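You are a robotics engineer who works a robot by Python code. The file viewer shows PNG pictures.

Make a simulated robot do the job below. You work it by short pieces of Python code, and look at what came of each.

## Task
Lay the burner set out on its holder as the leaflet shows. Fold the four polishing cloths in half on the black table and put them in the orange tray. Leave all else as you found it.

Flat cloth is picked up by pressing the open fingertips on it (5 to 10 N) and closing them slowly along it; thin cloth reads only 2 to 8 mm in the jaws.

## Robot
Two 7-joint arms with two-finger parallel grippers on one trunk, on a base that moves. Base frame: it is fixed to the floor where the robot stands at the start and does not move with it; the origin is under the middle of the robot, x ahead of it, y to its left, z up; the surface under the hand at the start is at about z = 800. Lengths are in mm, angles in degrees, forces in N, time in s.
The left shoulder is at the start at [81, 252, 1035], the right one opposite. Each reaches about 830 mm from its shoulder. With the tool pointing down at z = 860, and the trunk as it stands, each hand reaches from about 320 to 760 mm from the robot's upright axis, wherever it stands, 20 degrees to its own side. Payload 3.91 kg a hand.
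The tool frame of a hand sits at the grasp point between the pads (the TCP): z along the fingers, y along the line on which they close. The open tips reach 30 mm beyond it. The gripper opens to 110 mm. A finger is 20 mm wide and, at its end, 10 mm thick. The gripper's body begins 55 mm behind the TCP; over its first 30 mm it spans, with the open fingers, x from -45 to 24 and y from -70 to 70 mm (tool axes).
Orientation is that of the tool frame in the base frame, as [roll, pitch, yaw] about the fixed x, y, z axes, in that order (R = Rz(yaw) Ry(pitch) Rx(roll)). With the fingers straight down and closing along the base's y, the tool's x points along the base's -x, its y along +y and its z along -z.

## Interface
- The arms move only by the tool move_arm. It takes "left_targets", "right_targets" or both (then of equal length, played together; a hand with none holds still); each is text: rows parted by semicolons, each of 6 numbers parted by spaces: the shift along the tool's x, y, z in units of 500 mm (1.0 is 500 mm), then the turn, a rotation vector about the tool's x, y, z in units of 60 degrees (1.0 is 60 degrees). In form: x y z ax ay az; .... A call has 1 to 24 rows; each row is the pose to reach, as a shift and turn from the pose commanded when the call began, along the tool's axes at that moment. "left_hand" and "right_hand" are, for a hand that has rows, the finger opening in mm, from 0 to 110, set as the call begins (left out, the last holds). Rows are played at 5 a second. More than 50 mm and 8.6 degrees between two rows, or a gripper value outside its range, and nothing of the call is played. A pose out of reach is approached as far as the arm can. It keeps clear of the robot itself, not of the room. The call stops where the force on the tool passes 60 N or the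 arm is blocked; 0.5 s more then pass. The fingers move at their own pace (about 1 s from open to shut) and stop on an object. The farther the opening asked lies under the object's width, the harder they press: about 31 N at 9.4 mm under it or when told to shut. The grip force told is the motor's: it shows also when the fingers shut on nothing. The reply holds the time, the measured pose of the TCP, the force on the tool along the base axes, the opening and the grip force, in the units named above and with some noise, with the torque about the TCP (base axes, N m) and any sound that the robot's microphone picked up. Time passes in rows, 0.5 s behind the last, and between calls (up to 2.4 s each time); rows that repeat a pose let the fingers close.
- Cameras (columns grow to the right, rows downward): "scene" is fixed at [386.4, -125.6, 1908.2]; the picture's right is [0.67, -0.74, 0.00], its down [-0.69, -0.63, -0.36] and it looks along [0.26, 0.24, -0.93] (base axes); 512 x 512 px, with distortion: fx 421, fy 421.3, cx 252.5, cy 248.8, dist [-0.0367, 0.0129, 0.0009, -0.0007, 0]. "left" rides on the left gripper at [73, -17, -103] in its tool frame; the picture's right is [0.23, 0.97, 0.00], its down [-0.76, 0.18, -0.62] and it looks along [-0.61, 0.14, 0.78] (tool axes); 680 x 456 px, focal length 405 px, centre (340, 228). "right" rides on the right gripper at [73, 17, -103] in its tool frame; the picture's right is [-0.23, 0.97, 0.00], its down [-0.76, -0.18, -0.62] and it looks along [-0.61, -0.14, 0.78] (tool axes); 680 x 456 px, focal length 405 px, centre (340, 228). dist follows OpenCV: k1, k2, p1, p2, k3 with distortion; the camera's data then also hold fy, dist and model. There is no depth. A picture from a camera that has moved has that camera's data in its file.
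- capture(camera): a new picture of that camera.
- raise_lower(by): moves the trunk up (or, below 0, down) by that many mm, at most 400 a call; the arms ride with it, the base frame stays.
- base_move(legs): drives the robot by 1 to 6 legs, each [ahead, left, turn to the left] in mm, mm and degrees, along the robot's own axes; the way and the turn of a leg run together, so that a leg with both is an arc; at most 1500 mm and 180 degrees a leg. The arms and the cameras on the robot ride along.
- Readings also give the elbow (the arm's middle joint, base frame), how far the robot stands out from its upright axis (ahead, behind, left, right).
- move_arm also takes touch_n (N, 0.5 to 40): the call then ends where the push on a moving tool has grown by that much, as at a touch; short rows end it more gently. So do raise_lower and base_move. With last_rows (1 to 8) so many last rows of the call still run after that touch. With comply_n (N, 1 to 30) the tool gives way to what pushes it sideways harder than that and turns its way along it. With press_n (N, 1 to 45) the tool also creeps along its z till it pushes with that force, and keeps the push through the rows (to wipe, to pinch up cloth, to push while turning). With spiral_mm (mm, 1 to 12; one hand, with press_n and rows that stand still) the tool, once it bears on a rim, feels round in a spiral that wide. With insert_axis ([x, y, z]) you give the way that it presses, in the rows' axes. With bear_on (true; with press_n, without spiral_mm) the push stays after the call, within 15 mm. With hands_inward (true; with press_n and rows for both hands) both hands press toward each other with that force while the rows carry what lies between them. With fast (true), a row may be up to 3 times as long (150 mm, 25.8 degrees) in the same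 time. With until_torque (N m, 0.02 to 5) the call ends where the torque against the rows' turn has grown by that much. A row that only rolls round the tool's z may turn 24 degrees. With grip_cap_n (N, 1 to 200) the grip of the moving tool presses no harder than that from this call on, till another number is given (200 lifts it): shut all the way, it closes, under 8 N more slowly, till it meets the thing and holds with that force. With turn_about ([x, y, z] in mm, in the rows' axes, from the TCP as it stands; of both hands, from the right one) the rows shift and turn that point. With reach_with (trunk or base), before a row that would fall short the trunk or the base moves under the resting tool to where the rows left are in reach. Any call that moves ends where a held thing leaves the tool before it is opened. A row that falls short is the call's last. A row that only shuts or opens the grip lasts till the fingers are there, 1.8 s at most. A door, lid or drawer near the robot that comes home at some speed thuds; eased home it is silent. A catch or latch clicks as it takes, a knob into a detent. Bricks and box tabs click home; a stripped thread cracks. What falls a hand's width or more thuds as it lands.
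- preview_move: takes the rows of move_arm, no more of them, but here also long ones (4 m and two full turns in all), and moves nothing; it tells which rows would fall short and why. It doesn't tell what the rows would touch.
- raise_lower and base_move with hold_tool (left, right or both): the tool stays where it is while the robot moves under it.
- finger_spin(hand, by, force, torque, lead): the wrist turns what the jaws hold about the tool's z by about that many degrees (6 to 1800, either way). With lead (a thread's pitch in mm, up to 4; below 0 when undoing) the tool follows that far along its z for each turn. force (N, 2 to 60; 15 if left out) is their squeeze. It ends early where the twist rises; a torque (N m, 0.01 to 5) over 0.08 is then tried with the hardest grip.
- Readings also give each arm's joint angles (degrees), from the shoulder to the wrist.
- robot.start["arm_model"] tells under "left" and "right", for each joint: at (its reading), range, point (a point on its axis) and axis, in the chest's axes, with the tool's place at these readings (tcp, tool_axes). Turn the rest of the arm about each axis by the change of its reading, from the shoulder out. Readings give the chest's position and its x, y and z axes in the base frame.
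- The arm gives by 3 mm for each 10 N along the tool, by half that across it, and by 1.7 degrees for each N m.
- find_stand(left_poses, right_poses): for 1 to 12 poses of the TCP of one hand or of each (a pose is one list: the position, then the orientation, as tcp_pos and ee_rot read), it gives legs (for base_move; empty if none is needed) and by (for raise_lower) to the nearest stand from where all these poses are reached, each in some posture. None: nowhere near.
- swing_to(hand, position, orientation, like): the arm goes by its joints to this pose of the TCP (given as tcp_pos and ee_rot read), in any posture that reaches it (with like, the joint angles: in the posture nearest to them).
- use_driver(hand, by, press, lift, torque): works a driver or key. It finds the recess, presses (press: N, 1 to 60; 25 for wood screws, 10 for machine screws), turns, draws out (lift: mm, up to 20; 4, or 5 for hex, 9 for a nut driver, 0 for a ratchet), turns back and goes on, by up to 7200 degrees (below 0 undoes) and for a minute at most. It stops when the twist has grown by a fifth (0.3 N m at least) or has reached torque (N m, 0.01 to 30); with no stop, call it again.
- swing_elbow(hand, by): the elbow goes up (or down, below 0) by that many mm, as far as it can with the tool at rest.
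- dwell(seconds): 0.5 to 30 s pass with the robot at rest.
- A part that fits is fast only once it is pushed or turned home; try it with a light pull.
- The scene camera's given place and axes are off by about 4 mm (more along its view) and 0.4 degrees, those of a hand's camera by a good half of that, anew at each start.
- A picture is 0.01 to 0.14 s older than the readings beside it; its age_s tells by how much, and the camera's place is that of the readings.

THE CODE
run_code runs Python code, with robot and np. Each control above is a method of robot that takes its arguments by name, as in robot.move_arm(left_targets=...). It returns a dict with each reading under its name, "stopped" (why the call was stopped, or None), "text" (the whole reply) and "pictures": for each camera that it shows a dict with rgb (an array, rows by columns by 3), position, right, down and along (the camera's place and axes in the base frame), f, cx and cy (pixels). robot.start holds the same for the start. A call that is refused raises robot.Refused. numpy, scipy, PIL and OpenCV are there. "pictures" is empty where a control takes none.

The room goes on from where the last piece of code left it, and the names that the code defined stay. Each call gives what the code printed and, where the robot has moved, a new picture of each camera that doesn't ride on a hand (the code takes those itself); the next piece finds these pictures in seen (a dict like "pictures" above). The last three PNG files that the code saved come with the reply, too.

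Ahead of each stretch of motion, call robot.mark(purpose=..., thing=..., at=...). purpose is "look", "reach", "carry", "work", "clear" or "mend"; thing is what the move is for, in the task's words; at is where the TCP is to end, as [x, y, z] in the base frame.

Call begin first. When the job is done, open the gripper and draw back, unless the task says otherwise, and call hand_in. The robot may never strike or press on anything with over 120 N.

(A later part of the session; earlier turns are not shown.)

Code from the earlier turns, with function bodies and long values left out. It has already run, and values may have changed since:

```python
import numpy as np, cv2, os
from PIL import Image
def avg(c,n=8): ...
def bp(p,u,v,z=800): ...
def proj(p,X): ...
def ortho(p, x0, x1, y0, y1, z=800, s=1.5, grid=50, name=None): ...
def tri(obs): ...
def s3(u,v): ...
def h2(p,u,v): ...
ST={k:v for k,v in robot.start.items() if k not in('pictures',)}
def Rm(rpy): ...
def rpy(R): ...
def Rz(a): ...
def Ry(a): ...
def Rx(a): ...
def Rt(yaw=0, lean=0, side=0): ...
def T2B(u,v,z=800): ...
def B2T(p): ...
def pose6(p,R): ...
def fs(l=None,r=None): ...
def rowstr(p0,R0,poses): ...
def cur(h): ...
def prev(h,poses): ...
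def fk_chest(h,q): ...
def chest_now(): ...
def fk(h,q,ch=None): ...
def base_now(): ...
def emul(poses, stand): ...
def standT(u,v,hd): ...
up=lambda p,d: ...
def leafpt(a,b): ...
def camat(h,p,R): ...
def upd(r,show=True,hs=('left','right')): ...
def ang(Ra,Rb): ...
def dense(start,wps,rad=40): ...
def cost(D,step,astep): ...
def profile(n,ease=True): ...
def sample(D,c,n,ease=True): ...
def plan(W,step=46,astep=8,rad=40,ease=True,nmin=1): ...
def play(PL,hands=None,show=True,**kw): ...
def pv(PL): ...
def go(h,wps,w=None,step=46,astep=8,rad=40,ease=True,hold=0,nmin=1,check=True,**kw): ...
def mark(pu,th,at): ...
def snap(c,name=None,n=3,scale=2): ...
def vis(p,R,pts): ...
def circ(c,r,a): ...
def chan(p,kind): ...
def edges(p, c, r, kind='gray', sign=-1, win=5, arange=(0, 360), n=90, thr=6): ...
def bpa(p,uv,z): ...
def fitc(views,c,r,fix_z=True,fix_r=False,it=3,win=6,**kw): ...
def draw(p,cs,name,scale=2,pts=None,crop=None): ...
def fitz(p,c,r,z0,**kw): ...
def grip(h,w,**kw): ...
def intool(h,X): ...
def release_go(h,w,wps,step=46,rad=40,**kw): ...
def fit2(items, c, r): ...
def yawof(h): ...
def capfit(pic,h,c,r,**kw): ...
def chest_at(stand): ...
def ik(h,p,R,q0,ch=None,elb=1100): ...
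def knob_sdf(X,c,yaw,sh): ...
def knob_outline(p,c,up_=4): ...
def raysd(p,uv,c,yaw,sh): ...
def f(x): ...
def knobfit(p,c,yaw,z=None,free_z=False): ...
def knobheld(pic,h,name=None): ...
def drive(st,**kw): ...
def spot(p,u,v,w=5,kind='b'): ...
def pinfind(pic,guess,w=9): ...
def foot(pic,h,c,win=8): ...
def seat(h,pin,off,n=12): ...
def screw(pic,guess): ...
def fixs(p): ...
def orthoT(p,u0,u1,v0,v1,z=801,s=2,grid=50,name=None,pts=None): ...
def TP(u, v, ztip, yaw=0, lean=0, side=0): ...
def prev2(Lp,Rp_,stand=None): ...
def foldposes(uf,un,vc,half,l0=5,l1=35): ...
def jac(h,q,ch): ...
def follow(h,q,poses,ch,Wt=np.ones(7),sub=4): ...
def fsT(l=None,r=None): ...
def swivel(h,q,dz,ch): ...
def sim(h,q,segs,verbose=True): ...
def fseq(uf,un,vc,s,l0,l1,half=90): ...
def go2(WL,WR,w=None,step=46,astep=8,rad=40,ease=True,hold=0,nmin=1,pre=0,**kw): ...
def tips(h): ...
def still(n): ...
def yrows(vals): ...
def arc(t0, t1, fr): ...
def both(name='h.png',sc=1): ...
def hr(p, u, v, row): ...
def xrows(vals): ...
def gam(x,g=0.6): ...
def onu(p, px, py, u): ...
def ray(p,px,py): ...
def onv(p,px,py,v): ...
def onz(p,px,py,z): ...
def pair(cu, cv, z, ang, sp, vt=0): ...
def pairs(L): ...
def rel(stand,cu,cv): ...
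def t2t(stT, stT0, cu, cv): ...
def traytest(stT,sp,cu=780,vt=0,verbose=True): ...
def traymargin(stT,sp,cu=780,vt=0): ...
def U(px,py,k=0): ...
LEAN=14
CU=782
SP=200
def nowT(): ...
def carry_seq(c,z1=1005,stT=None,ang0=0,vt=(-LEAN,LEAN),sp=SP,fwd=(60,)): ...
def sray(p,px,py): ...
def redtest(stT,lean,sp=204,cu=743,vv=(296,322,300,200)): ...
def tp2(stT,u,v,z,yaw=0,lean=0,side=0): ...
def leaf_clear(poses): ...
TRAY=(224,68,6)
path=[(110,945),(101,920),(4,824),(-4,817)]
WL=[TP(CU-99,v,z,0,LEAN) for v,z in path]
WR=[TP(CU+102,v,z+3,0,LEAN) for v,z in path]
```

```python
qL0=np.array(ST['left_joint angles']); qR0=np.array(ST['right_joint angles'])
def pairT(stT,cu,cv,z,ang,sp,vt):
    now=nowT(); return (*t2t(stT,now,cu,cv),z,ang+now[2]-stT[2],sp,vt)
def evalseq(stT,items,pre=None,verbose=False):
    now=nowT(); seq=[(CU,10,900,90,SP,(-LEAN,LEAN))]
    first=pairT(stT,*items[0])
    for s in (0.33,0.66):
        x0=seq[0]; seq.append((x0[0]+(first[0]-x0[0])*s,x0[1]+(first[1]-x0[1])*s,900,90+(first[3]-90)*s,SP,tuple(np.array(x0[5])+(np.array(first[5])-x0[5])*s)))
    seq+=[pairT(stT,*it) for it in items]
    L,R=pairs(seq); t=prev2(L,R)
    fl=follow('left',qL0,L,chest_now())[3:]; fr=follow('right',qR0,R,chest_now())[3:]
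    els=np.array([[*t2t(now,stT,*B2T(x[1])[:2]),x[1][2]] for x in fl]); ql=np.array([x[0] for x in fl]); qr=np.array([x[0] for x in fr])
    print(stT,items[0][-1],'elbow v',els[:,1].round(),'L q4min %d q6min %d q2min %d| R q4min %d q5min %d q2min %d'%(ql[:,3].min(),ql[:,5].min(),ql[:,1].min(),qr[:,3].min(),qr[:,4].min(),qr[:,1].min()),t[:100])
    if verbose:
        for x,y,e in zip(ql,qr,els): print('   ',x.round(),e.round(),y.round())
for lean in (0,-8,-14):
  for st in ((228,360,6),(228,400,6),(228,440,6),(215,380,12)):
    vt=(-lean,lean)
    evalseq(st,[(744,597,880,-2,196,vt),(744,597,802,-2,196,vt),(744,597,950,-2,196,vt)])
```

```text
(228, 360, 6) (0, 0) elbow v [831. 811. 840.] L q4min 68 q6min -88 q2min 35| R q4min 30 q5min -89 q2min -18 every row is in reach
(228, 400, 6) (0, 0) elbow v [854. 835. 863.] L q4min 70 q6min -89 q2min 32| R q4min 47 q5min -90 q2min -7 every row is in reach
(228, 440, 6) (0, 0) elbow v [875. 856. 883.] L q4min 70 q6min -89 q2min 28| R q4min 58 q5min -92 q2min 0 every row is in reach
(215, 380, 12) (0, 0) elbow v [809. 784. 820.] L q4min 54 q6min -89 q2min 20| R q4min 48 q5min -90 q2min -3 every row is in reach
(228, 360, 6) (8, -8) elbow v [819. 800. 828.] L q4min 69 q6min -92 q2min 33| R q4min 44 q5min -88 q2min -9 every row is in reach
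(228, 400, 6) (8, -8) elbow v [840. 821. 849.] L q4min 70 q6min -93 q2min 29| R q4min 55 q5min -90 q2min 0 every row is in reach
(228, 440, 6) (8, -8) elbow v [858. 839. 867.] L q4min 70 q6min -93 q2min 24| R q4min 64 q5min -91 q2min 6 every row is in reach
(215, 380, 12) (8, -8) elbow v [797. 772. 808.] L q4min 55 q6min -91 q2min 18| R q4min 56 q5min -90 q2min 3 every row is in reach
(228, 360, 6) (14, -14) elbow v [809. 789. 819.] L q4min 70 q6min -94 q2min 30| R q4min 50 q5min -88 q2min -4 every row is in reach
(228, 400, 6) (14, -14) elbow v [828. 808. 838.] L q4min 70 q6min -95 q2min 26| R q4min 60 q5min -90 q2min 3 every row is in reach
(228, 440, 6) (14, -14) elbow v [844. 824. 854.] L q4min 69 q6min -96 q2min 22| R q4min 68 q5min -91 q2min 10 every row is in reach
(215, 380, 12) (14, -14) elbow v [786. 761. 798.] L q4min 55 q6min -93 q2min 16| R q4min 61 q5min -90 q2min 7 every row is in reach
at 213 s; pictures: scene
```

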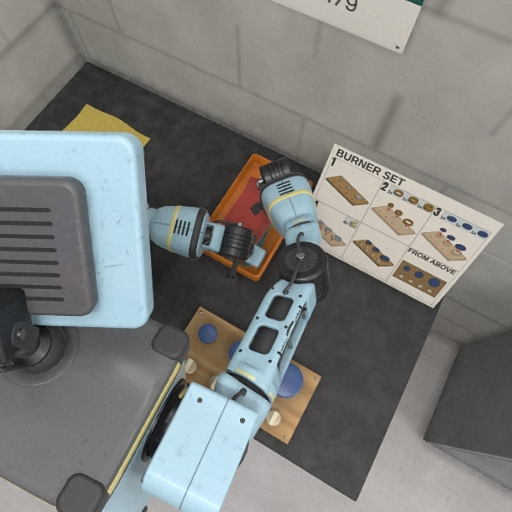

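```python
for lean in (-6,-12):
  for st in ((208,300,12),(208,340,12),(192,290,18),(192,330,18),(192,370,18),(175,300,24),(175,340,24)):
    vt=(-lean,lean)
    evalseq(st,[(744,597,880,-2,190,vt),(744,597,802,-2,190,vt),(744,580,948,-2,190,vt)])
```

```text
(208, 300, 12) (6, -6) elbow v [741. 712. 748.] L q4min 46 q6min -89 q2min 22| R q4min 14 q5min -85 q2min -22 right hand would fall short: row 5 (row 5: the arm would meet the robot's body; short by 39.0 mm and
(208, 340, 12) (6, -6) elbow v [768. 741. 773.] L q4min 50 q6min -90 q2min 20| R q4min 37 q5min -87 q2min -8 every row is in reach
(192, 290, 18) (6, -6) elbow v [664. 706. 685.] L q4min 31 q6min -87 q2min 9| R q4min -30 q5min -84 q2min -38 left hand would fall short: row 5 (row 5: the arm is stretched; short by 29.0 mm and 0.0 degrees; an
(192, 330, 18) (6, -6) elbow v [700. 656. 714.] L q4min 21 q6min -88 q2min 1| R q4min 41 q5min -87 q2min -1 left hand would fall short: row 5 (row 5: the arm is stretched; short by 9.0 mm and 0.0 degrees; ano
(192, 370, 18) (6, -6) elbow v [728. 663. 739.] L q4min 16 q6min -89 q2min -4| R q4min 54 q5min -89 q2min 6 every row is in reach
(175, 300, 24) (6, -6) elbow v [675. 545. 531.] L q4min -13 q6min -82 q2min -20| R q4min 36 q5min -85 q2min 0 left hand would fall short: row 4, 5, 6 (row 4: the arm is stretched; short by 39.0 mm and 15.0 degr
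(175, 340, 24) (6, -6) elbow v [622. 794. 663.] L q4min 9 q6min -83 q2min -11| R q4min 51 q5min -88 q2min 9 left hand would fall short: row 4, 5, 6 (row 4: the arm is stretched; short by 29.0 mm and 12.0 degr
(208, 300, 12) (12, -12) elbow v [735. 706. 741.] L q4min 48 q6min -91 q2min 20| R q4min 26 q5min -84 q2min -15 every row is in reach
(208, 340, 12) (12, -12) elbow v [760. 733. 764.] L q4min 51 q6min -92 q2min 18| R q4min 45 q5min -87 q2min -3 every row is in reach
(192, 290, 18) (12, -12) elbow v [663. 606. 681.] L q4min 14 q6min -88 q2min 0| R q4min 32 q5min -84 q2min -7 left hand would fall short: row 5 (row 5: the arm is stretched; short by 18.0 mm and 0.0 degrees; an
(192, 330, 18) (12, -12) elbow v [694. 610. 506.] L q4min -26 q6min -82 q2min -25| R q4min 49 q5min -87 q2min 3 every row is in reach
(192, 370, 18) (12, -12) elbow v [719. 657. 729.] L q4min 18 q6min -90 q2min -5| R q4min 59 q5min -89 q2min 11 every row is in reach
(175, 300, 24) (12, -12) elbow v [530. 553. 557.] L q4min -13 q6min -82 q2min -20| R q4min 45 q5min -86 q2min 5 left hand would fall short: row 4, 5, 6 (row 4: the arm is stretched; short by 40.0 mm and 16.0 degr
(175, 340, 24) (12, -12) elbow v [527. 690. 678.] L q4min -20 q6min -87 q2min -28| R q4min 57 q5min -88 q2min 14 left hand would fall short: row 4, 5, 6 (row 4: the arm is stretched; short by 30.0 mm and 13.0 degr
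at 213 s; pictures: scene
```

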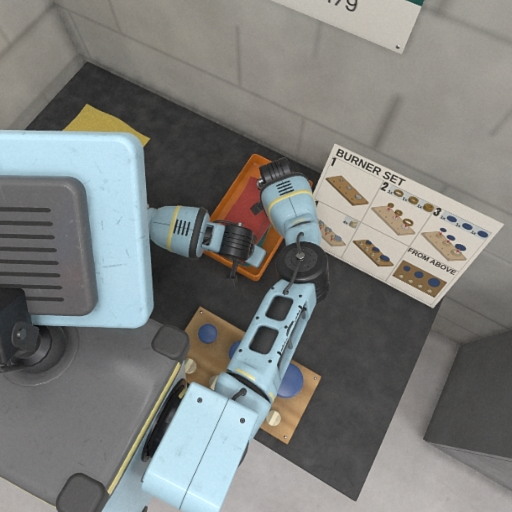

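```python
for st in ((0,345,30),(-30,345,28),(-30,380,24),(-20,310,30),(-40,350,22),(0,330,24)):
    lean=3; vt=(-lean,lean)
    evalseq(st,[(443,596,880,90,200,vt),(443,596,802,90,200,vt),(443,596,948,90,200,vt),(443,570,908,90,200,vt),(443,465,808,90,200,vt),(443,465,808,90,200,(-14,14))],verbose=(st==(-30,345,28)))
```

```text
(0, 345, 30) (-3, 3) elbow v [805. 791. 812. 795. 711. 729.] L q4min 90 q6min -97 q2min 3| R q4min 34 q5min -110 q2min -2 every row is in reach
(-30, 345, 28) (-3, 3) elbow v [797. 782. 804. 786. 702. 722.] L q4min 85 q6min -96 q2min 2| R q4min 19 q5min -107 q2min -9 right hand would fall short: row 5 (row 5: the arm is stretched; short by 39.0 mm and 0.0 degrees; a
    [ 79.  20. -81.  96.  65. -90.  46.] [  97.  797. 1098.] [  95.   -6. -104.   28.  -86.   75. -117.]
    [ 73.  18. -85.  88.  59. -82.  43.] [  89.  782. 1065.] [  87.  -10. -105.   19.  -87.   69. -121.]
    [ 85.  20. -77. 100.  70. -97.  48.] [ 107.  804. 1128.] [ 102.   -2. -102.   38.  -84.   80. -112.]
    [ 81.  17. -80.  98.  66. -94.  50.] [ 112.  786. 1107.] [ 100.    4. -104.   47.  -86.   75. -109.]
    [ 73.   2. -88.  85.  56. -86.  55.] [ 135.  702. 1055.] [  93.   20. -109.   66.  -93.   64. -104.]
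    [ 71.   7. -91.  95.  45. -81.  62.] [ 120.  722. 1048.] [  96.   21. -115.   76. -107.   60.  -88.]
(-30, 380, 24) (-3, 3) elbow v [824. 811. 829. 810. 720. 738.] L q4min 86 q6min -98 q2min 1| R q4min -55 q5min -86 q2min -38 right hand would fall short: row 5 (row 5: the arm is stretched; short by 10.0 mm and 0.0 degrees; a
(-20, 310, 30) (-3, 3) elbow v [777. 762. 785. 769. 691. 711.] L q4min 87 q6min -96 q2min 5| R q4min 0 q5min -105 q2min -20 right hand would fall short: row 4, 5, 6 (row 4: the arm is stretched; short by 4.0 mm and 1.0 degre
(-40, 350, 22) (-3, 3) elbow v [812. 798. 818. 800. 714. 732.] L q4min 88 q6min -97 q2min 7| R q4min 2 q5min -104 q2min -22 right hand would fall short: row 4, 5, 6 (row 4: the arm is stretched; short by 34.0 mm and 4.0 degr
(0, 330, 24) (-3, 3) elbow v [815. 802. 821. 804. 722. 737.] L q4min 97 q6min -97 q2min 11| R q4min 13 q5min -106 q2min -19 right hand would fall short: row 5, 6 (row 5: the arm would meet the robot's body; short by 79.0 mm
at 213 s; pictures: scene
```

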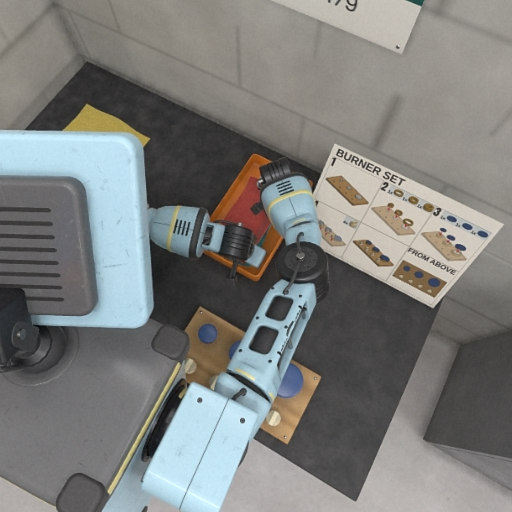

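```python
for st in ((0,300,40),(-20,300,40),(0,280,42),(20,260,45),(0,260,45),(-20,330,38),(40,230,50)):
    lean=3; vt=(-lean,lean)
    evalseq(st,[(443,596,880,90,200,vt),(443,596,802,90,200,vt),(443,585,948,90,200,vt),(443,560,908,90,200,vt),(443,455,808,90,200,vt),(443,455,808,90,200,(-14,14))],verbose=(st==(0,280,42)))
```

```text
(0, 300, 40) (-3, 3) elbow v [747. 730. 751. 737. 662. 683.] L q4min 81 q6min -95 q2min -2| R q4min 40 q5min -112 q2min 5 every row is in reach
(-20, 300, 40) (-3, 3) elbow v [736. 718. 740. 725. 650. 673.] L q4min 76 q6min -95 q2min -5| R q4min 30 q5min -110 q2min 2 every row is in reach
(0, 280, 42) (-3, 3) elbow v [726. 709. 732. 718. 647. 669.] L q4min 78 q6min -94 q2min -2| R q4min 34 q5min -111 q2min 4 every row is in reach
    [ 82.  13. -82.  86.  66. -88.  30.] [  52.  726. 1107.] [  98.   10. -105.   49.  -87.   73.  -99.]
    [ 76.  11. -86.  78.  62. -80.  27.] [  49.  709. 1074.] [  89.    4. -106.   35.  -88.   67. -105.]
    [ 87.  12. -79.  90.  71. -95.  34.] [  62.  732. 1137.] [ 105.   15. -104.   59.  -85.   78.  -95.]
    [ 83.  10. -82.  90.  68. -92.  36.] [  66.  718. 1116.] [ 102.   19. -106.   65.  -88.   74.  -93.]
    [ 74.  -2. -90.  82.  57. -84.  44.] [  92.  647. 1061.] [  95.   34. -112.   81.  -97.   62.  -87.]
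    [ 72.   3. -93.  92.  47. -78.  50.] [  69.  669. 1052.] [  97.   32. -117.   88. -111.   63.  -72.]
(20, 260, 45) (-3, 3) elbow v [712. 694. 718. 705. 639. 660.] L q4min 78 q6min -94 q2min 0| R q4min 40 q5min -112 q2min 6 every row is in reach
(0, 260, 45) (-3, 3) elbow v [700. 681. 707. 694. 627. 650.] L q4min 73 q6min -93 q2min -3| R q4min 31 q5min -110 q2min 4 every row is in reach
(-20, 330, 38) (-3, 3) elbow v [761. 744. 764. 748. 666. 689.] L q4min 78 q6min -96 q2min -6| R q4min 41 q5min -112 q2min 7 every row is in reach
(40, 230, 50) (-3, 3) elbow v [678. 660. 686. 675. 617. 636.] L q4min 75 q6min -93 q2min 0| R q4min 44 q5min -112 q2min 10 every row is in reach
at 213 s; pictures: scene
```

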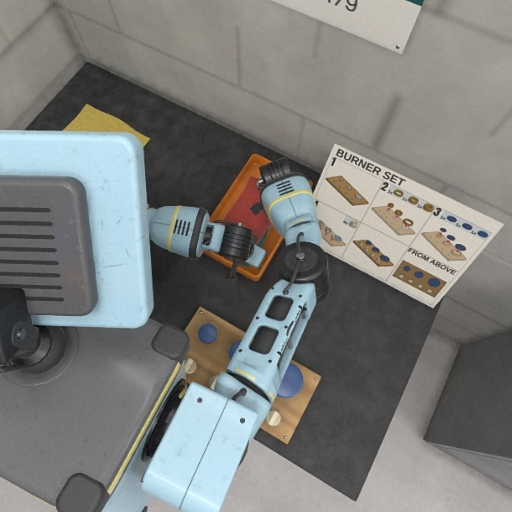

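```python
GREY=(0,292,41)
def leave_tray(zl,zr,endL,endR,n=6,v0=-5,v1=-20,mid=None):
    PL={}
    for h,du,z,end in (('left',-99,zl,endL),('right',102,zr,endR)):
        first=[cur(h),TP(CU+du,v0+(v1-v0)*0.25,z,0,LEAN,-2),TP(CU+du,v0+(v1-v0)*0.65,z,0,LEAN,-5),TP(CU+du,v1,z+0.5,0,LEAN,-8)]
        W=[TP(CU+du-3,v1+8,872,0,LEAN-2,-6)]+(end if isinstance(end,list) else [end])
        D=dense(first[-1],W,20); c=cost(D,40,7.5); PL[h]=first+sample(D,c,n,True)
    return PL
PL=leave_tray(816.5,820,tp2(GREY,343,594,900,0,3),tp2(GREY,543,597,900,0,3),n=8)
print(leaf_clear(PL['right']),pv(PL))
assert leaf_clear(PL['right'])>10 and 'every row' in pv(PL)
mark('clear','red polishing cloth',PL['left'][-1][0])
r=play(PL,{'left':18,'right':18})
print(tips('left'),tips('right'))
a,b=both()
```

```text
12.5 every row is in reach
t=216.3 stopped=None
  left p=[635.6, 258.2, 930.0] rot=[180.0, 3.0, 157.7] F=[-0.1, -0.3, -0.1] M=[0.04, -0.02, 0.0] w=18.0 g=0.0 q=[84, 13, -82, 90, 68, -90, 34]
  right p=[821.6, 185.2, 929.9] rot=[179.6, 2.8, 157.7] F=[0.0, -0.4, 0.3] M=[0.06, -0.01, 0.0] w=18.0 g=0.0 q=[100, 12, -104, 54, -88, 74, -97] ["left joints allow a turn about the tool's z of: [210.0, -160.0]", "right joints allow a turn about the tool's z of: [270.0, -70.0]"]
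[677.7 113.6 900. ] [843.5   2.3 899.9]
at 216 s; pictures: scene, h.png
```

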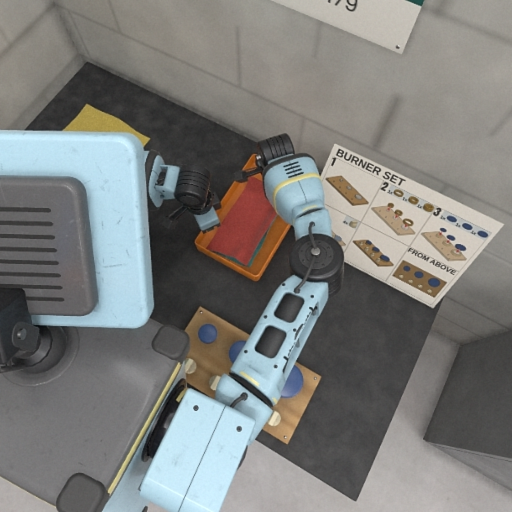

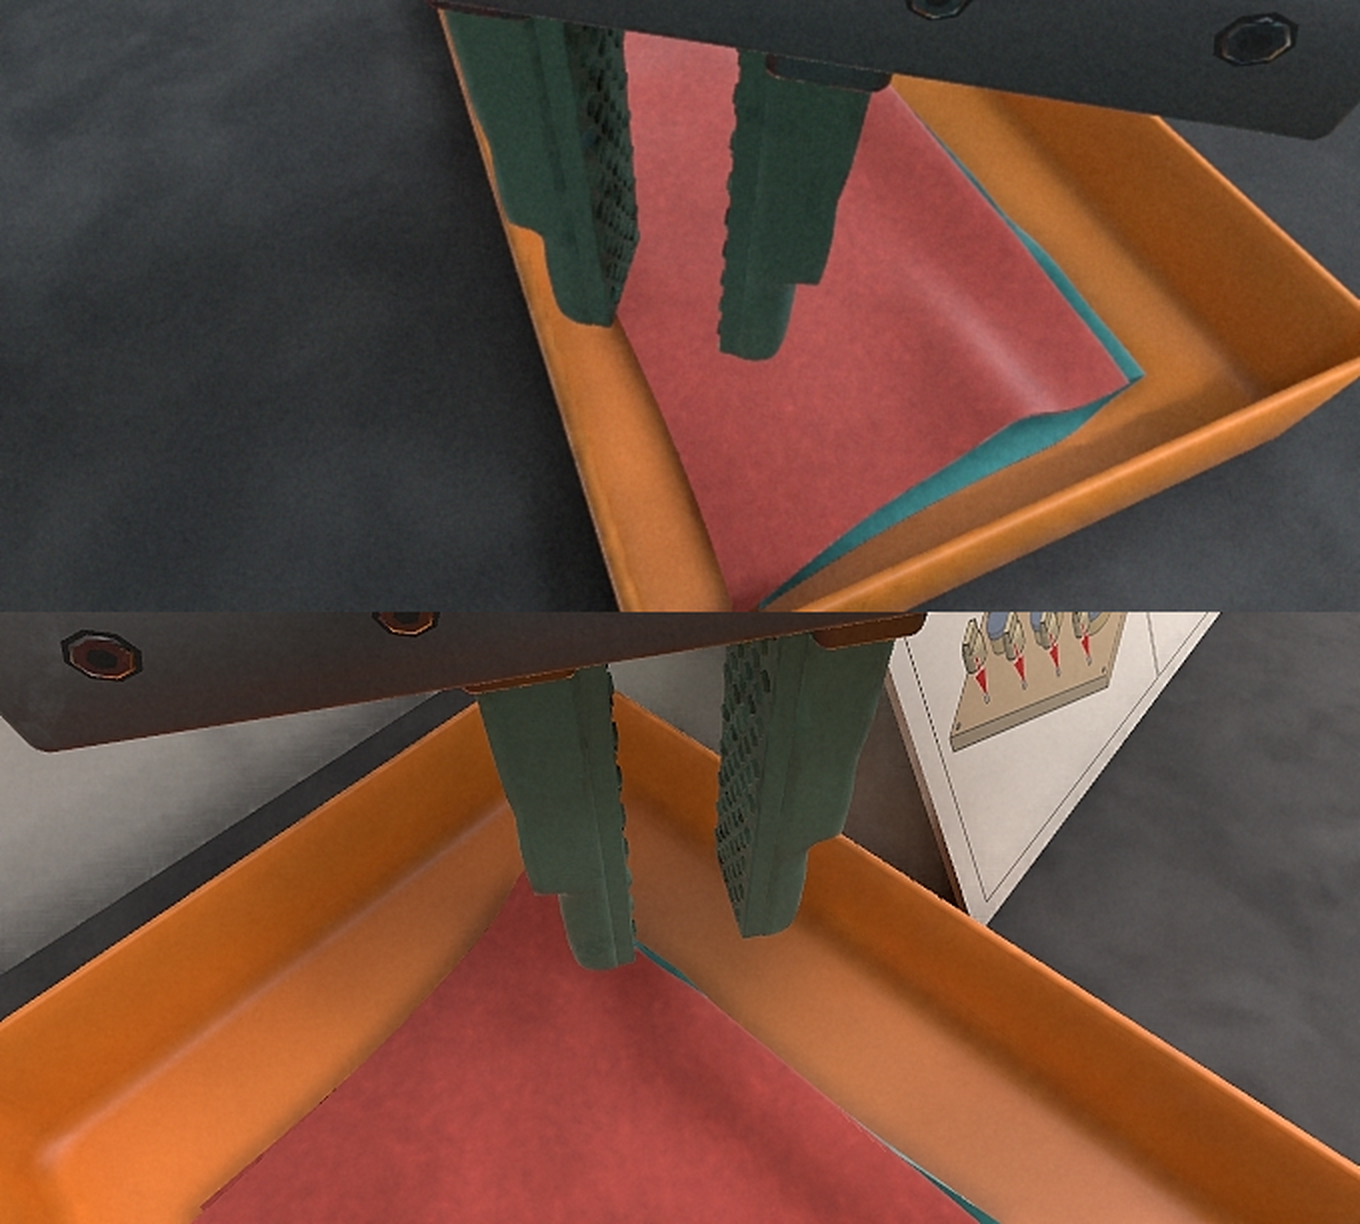

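```python
mark('reach','grey polishing cloth',T2B(343,594,831))
r=drive(standT(*GREY))
print(tips('left'),tips('right'),nowT(),B2T(ST['left_elbow']))
a,b=both()
s=snap('scene',None,n=3)
oa=orthoT(a,280,600,440,760,z=801,s=2,grid=50); ob=orthoT(b,280,600,440,760,z=801,s=2,grid=50)
Image.fromarray(np.hstack([oa,ob])).save('o.png')
orthoT(s,580,1000,-120,240,z=812,s=2,name='s.png')
```

```text
t=219.9 stopped=None
  left p=[208.7, 650.9, 930.3] rot=[180.0, 3.1, -167.6] F=[-0.5, -0.2, 0.3] M=[0.02, -0.06, 0.0] w=18.0 g=0.1 q=[84, 13, -82, 90, 68, -90, 34]
  right p=[403.6, 695.9, 930.1] rot=[179.7, 3.0, -167.6] F=[-0.1, -0.1, -0.1] M=[0.02, -0.01, 0.0] w=18.0 g=0.1 q=[100, 12, -104, 54, -88, 74, -97] 
base [-62.3 283.6  53.1] [  0.6 290.4   0. ] chest [-57.0, 291.9, 1235.5] out [660.0, 280.0, 360.0, 370.0]
[346.3 590.3 900.3] [546.2 592.2 900.1] (np.float64(0.6), np.float64(290.4), np.float64(40.6)) [  64.5  738.6 1116.9]
at 220 s; pictures: scene, h.png, o.png, s.png
```

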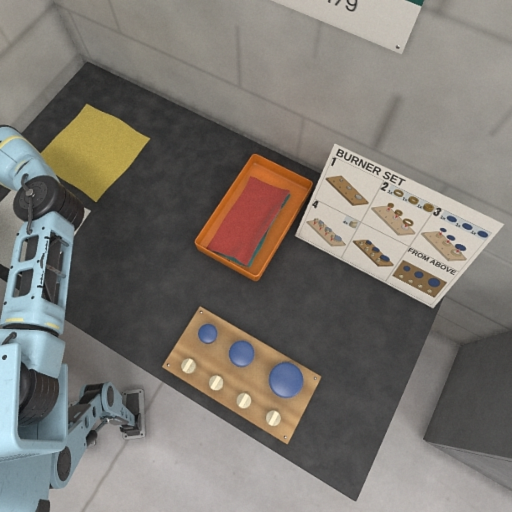

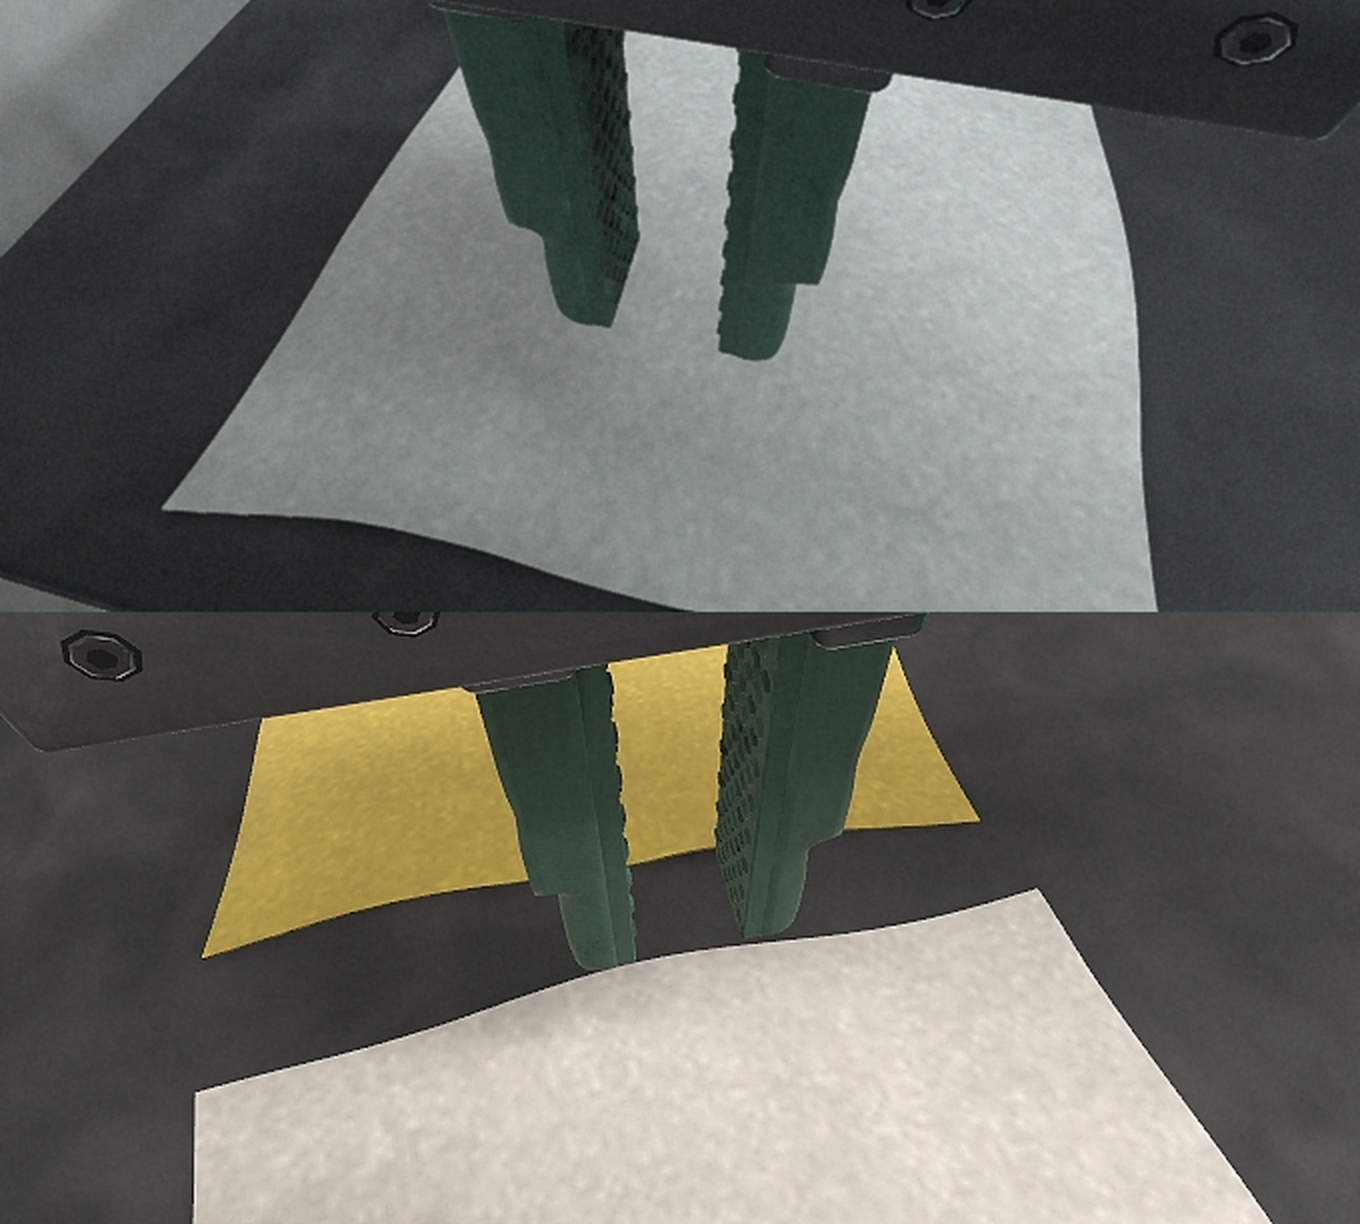

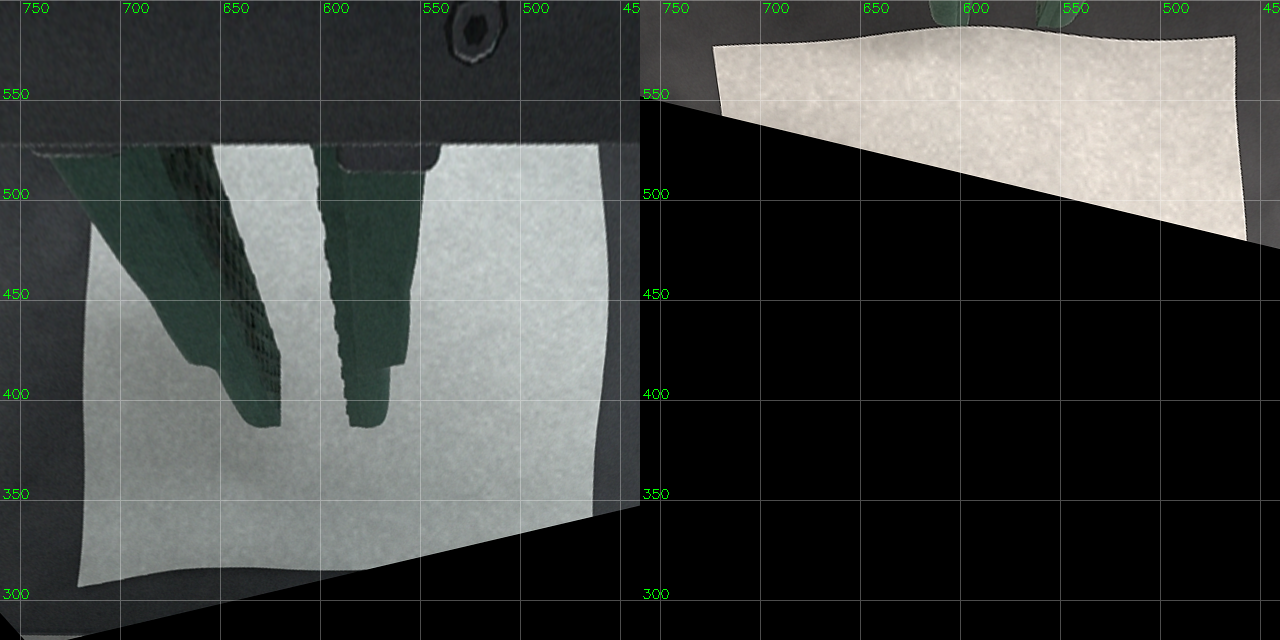

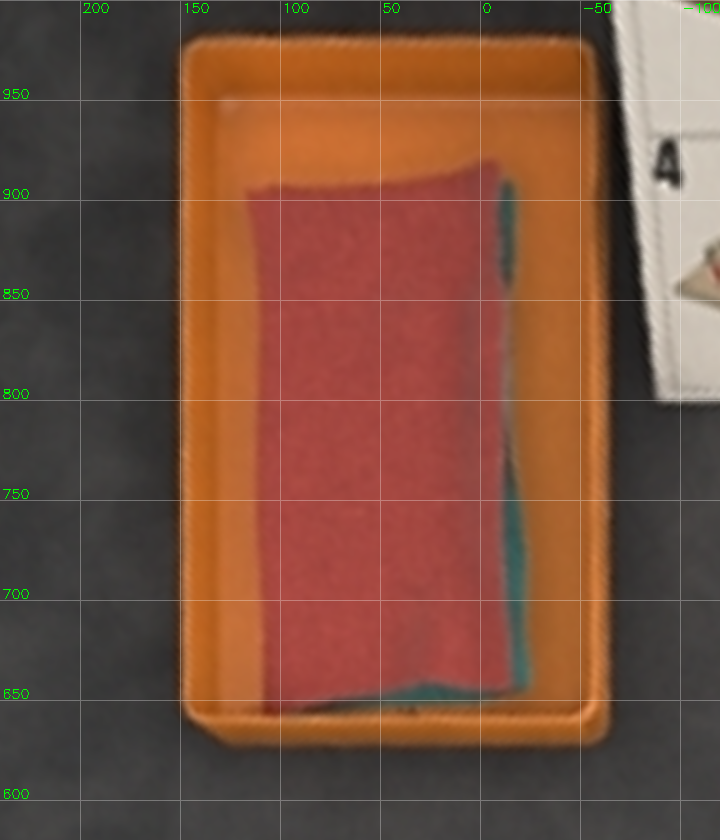

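```python
WL=[TP(347,592,825,0,3),TP(348,592,802.5,0,3)]; WR=[TP(548,592.5,825,0,3),TP(549,592.5,804,0,3)]
r=go2(WL,WR,w=34,step=36,rad=15)
r=upd(robot.move_arm(left_targets=still(3),right_targets=still(3),press_n=7))
print(tips('left'),tips('right'))
fl,fr=ST['left_force'][2],ST['right_force'][2]
if 4<fl<12 and 4<fr<12:
    mark('work','grey polishing cloth',cur('left')[0])
    r=upd(robot.move_arm(left_targets=still(3),right_targets=still(3),left_hand=0.,right_hand=0.,press_n=7,grip_cap_n=30))
print(tips('left'),tips('right'))
a,b=both()
```

```text
t=221.2 stopped=None
  left p=[210.2, 652.7, 832.6] rot=[180.0, 3.1, -167.6] F=[-0.1, -0.6, -0.1] M=[0.07, 0.0, 0.01] w=33.8 g=0.1 q=[76, 11, -86, 80, 61, -81, 29]
  right p=[406.0, 696.6, 834.0] rot=[179.7, 3.0, -167.6] F=[0.1, -0.2, 0.2] M=[0.04, 0.03, 0.01] w=34.1 g=0.1 q=[89, 6, -105, 38, -90, 67, -104] ["left joints allow a turn about the tool's z of: [200.0, -180.0]", "right joints allow a turn about the tool's z of: [270.0, -60.0]"]
t=222.0 stopped=None
  left p=[210.1, 652.9, 830.7] rot=[-179.9, 3.2, -167.5] F=[-0.3, 1.0, 8.5] M=[-0.03, 0.08, 0.0] w=33.8 g=0.1 q=[75, 11, -86, 80, 61, -80, 29]
  right p=[405.9, 696.6, 833.6] rot=[179.8, 3.1, -167.6] F=[-0.1, -0.8, 9.0] M=[-0.16, 0.05, 0.0] w=34.1 g=0.2 q=[89, 5, -105, 38, -90, 67, -105] ["left joints allow a turn about the tool's z of: [200.0, -180.0]", "right joints allow a turn about the tool's z of: [270.0, -60.0]"]
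[348.1 591.9 800.7] [548.7 592.3 803.6]
t=223.8 stopped=None
  left p=[210.5, 652.8, 830.8] rot=[-180.0, 3.2, -167.6] F=[-0.8, 0.4, 6.7] M=[0.04, -0.03, 0.01] w=2.2 g=30.8 q=[75, 11, -86, 80, 61, -80, 29]
  right p=[404.5, 698.0, 833.5] rot=[179.7, 3.1, -167.4] F=[-2.2, 1.2, 7.1] M=[0.08, 0.01, 0.03] w=1.9 g=31.2 q=[89, 5, -105, 38, -90, 67, -105] ["left joints allow a turn about the tool's z of: [200.0, -180.0]", "right joints allow a turn about the tool's z of: [270.0, -60.0]"]
[348.5 591.8 800.8] [547.6 594.1 803.5]
at 224 s; pictures: scene, h.png
```

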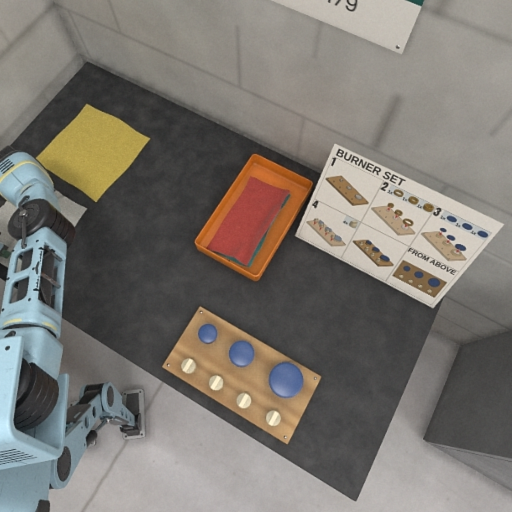

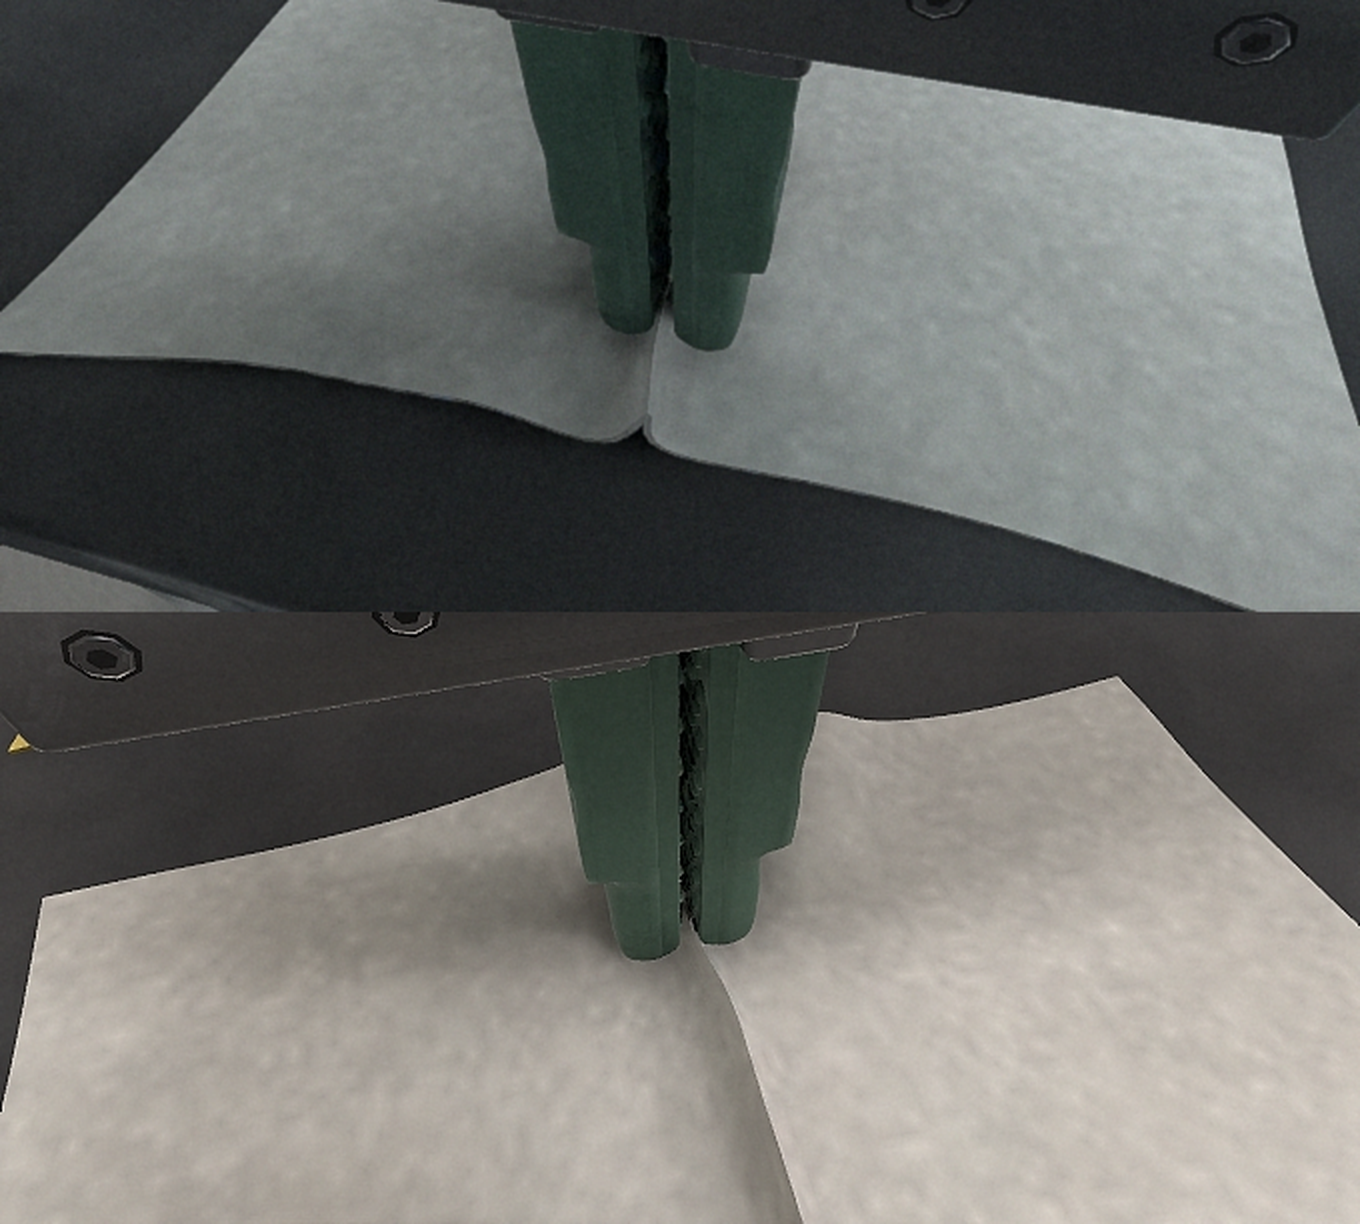

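```python
mark('work','grey polishing cloth',T2B(348,462,838))
WL=[TP(348.5,592,860,0,3),TP(348.5,592,952,0,3)]; WR=[TP(548.5,593,863,0,3),TP(549,592,955,0,3)]
r=go2(WL,WR,step=30,rad=25)
print(tips('left'),tips('right'),B2T(ST['left_elbow']))
a,b=both()
```

```text
t=225.9 stopped=None
  left p=[211.6, 653.6, 979.6] rot=[179.9, 3.1, -167.6] F=[2.4, 0.1, -0.4] M=[0.05, -0.06, 0.0] w=2.2 g=31.7 q=[86, 13, -78, 91, 71, -95, 34]
  right p=[407.6, 696.4, 982.7] rot=[-179.6, 2.8, -167.5] F=[-2.5, -0.7, 0.2] M=[0.03, 0.07, 0.01] w=1.9 g=30.2 q=[104, 13, -102, 56, -86, 80, -97] ["left joints allow a turn about the tool's z of: [210.0, -150.0]", "right joints allow a turn about the tool's z of: [270.0, -70.0]"]
[349.7 592.4 949.6] [550.1 591.5 952.7] [  69.3  741.6 1136. ]
at 226 s; pictures: scene, h.png
```

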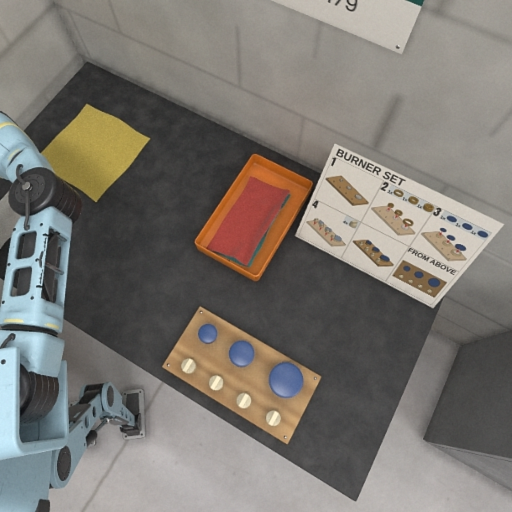

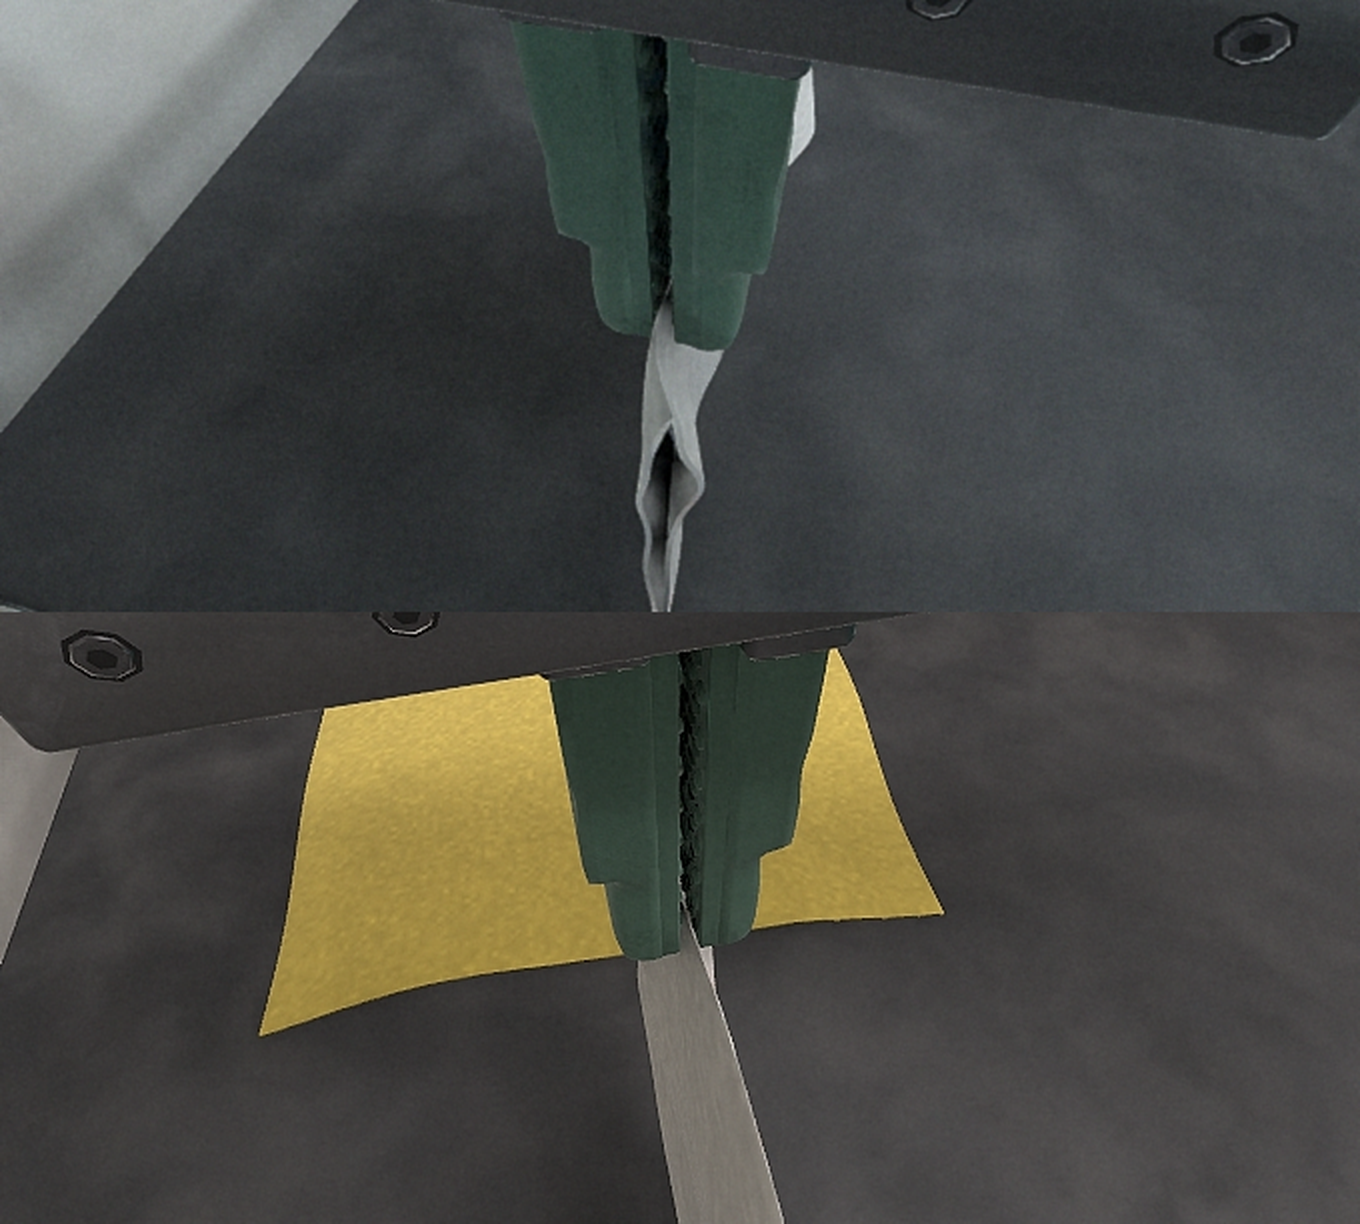

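```python
path=[(588,930),(563,907),(468,813),(459,808)]
WL=[TP(350,v,z,0,3) for v,z in path]; WR=[TP(549.6,v,z+2.5,0,3) for v,z in path]
r=go2(WL,WR,step=22,rad=20)
print(tips('left'),tips('right'))
a,b=both()
```

```text
t=229.8 stopped=None
  left p=[240.7, 522.7, 837.5] rot=[-179.9, 2.8, -167.1] F=[1.4, 0.0, 0.4] M=[0.12, -0.05, 0.01] w=2.2 g=31.0 q=[73, -2, -90, 82, 57, -85, 44]
  right p=[435.7, 566.3, 840.0] rot=[179.8, 3.1, -167.5] F=[-0.7, -1.2, 2.6] M=[0.0, 0.0, 0.0] w=1.9 g=30.8 q=[94, 33, -110, 80, -98, 63, -88] ["left joints allow a turn about the tool's z of: [220.0, -150.0]", "right joints allow a turn about the tool's z of: [260.0, -80.0]"]
[349.6 458.2 807.5] [549.6 458.7 810. ]
at 230 s; pictures: scene, h.png
```

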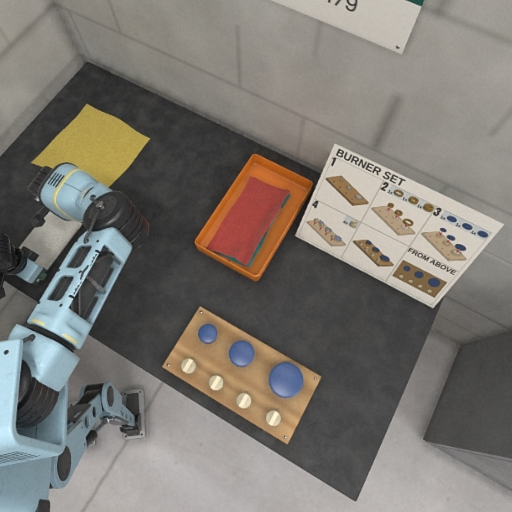

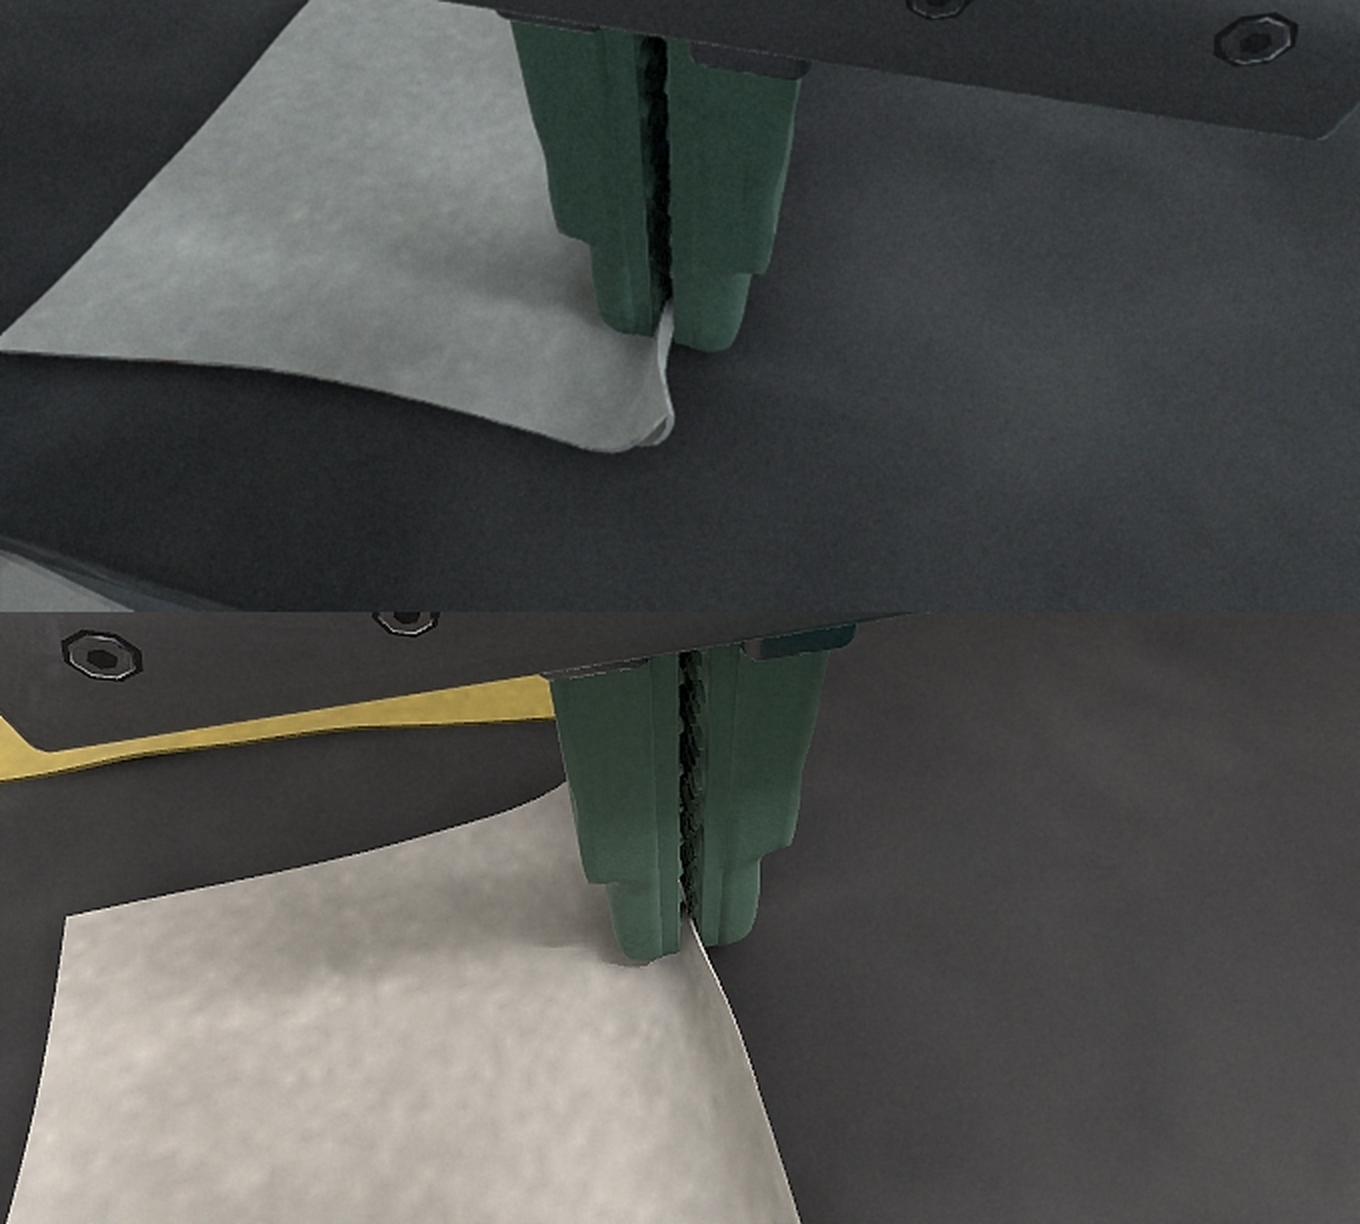

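```python
mark('clear','grey polishing cloth',T2B(343,459,837))
WL=[TP(350,459,807.7,0,LEAN)]; WR=[TP(549.6,459,810.3,0,LEAN)]
r=go2(WL,WR,w=20,step=20,astep=6,pre=1,ease=False)
print(tips('left'),tips('right'))
a,b=both()
```

```text
t=231.1 stopped=None
  left p=[235.0, 522.5, 836.0] rot=[-179.9, 13.8, -167.6] F=[-0.2, -0.6, -0.4] M=[0.07, -0.05, 0.01] w=20.1 g=0.2 q=[71, 3, -91, 92, 46, -79, 50]
  right p=[430.6, 565.8, 839.5] rot=[179.9, 14.0, -167.5] F=[0.3, -0.4, 0.0] M=[0.07, 0.04, 0.03] w=20.1 g=0.0 q=[96, 32, -114, 87, -112, 64, -74] ["left joints allow a turn about the tool's z of: [240.0, -150.0]", "right joints allow a turn about the tool's z of: [280.0, -100.0]"]
[349.7 459.2 806.9] [550.1 459.2 810.4]
at 231 s; pictures: scene, h.png
```

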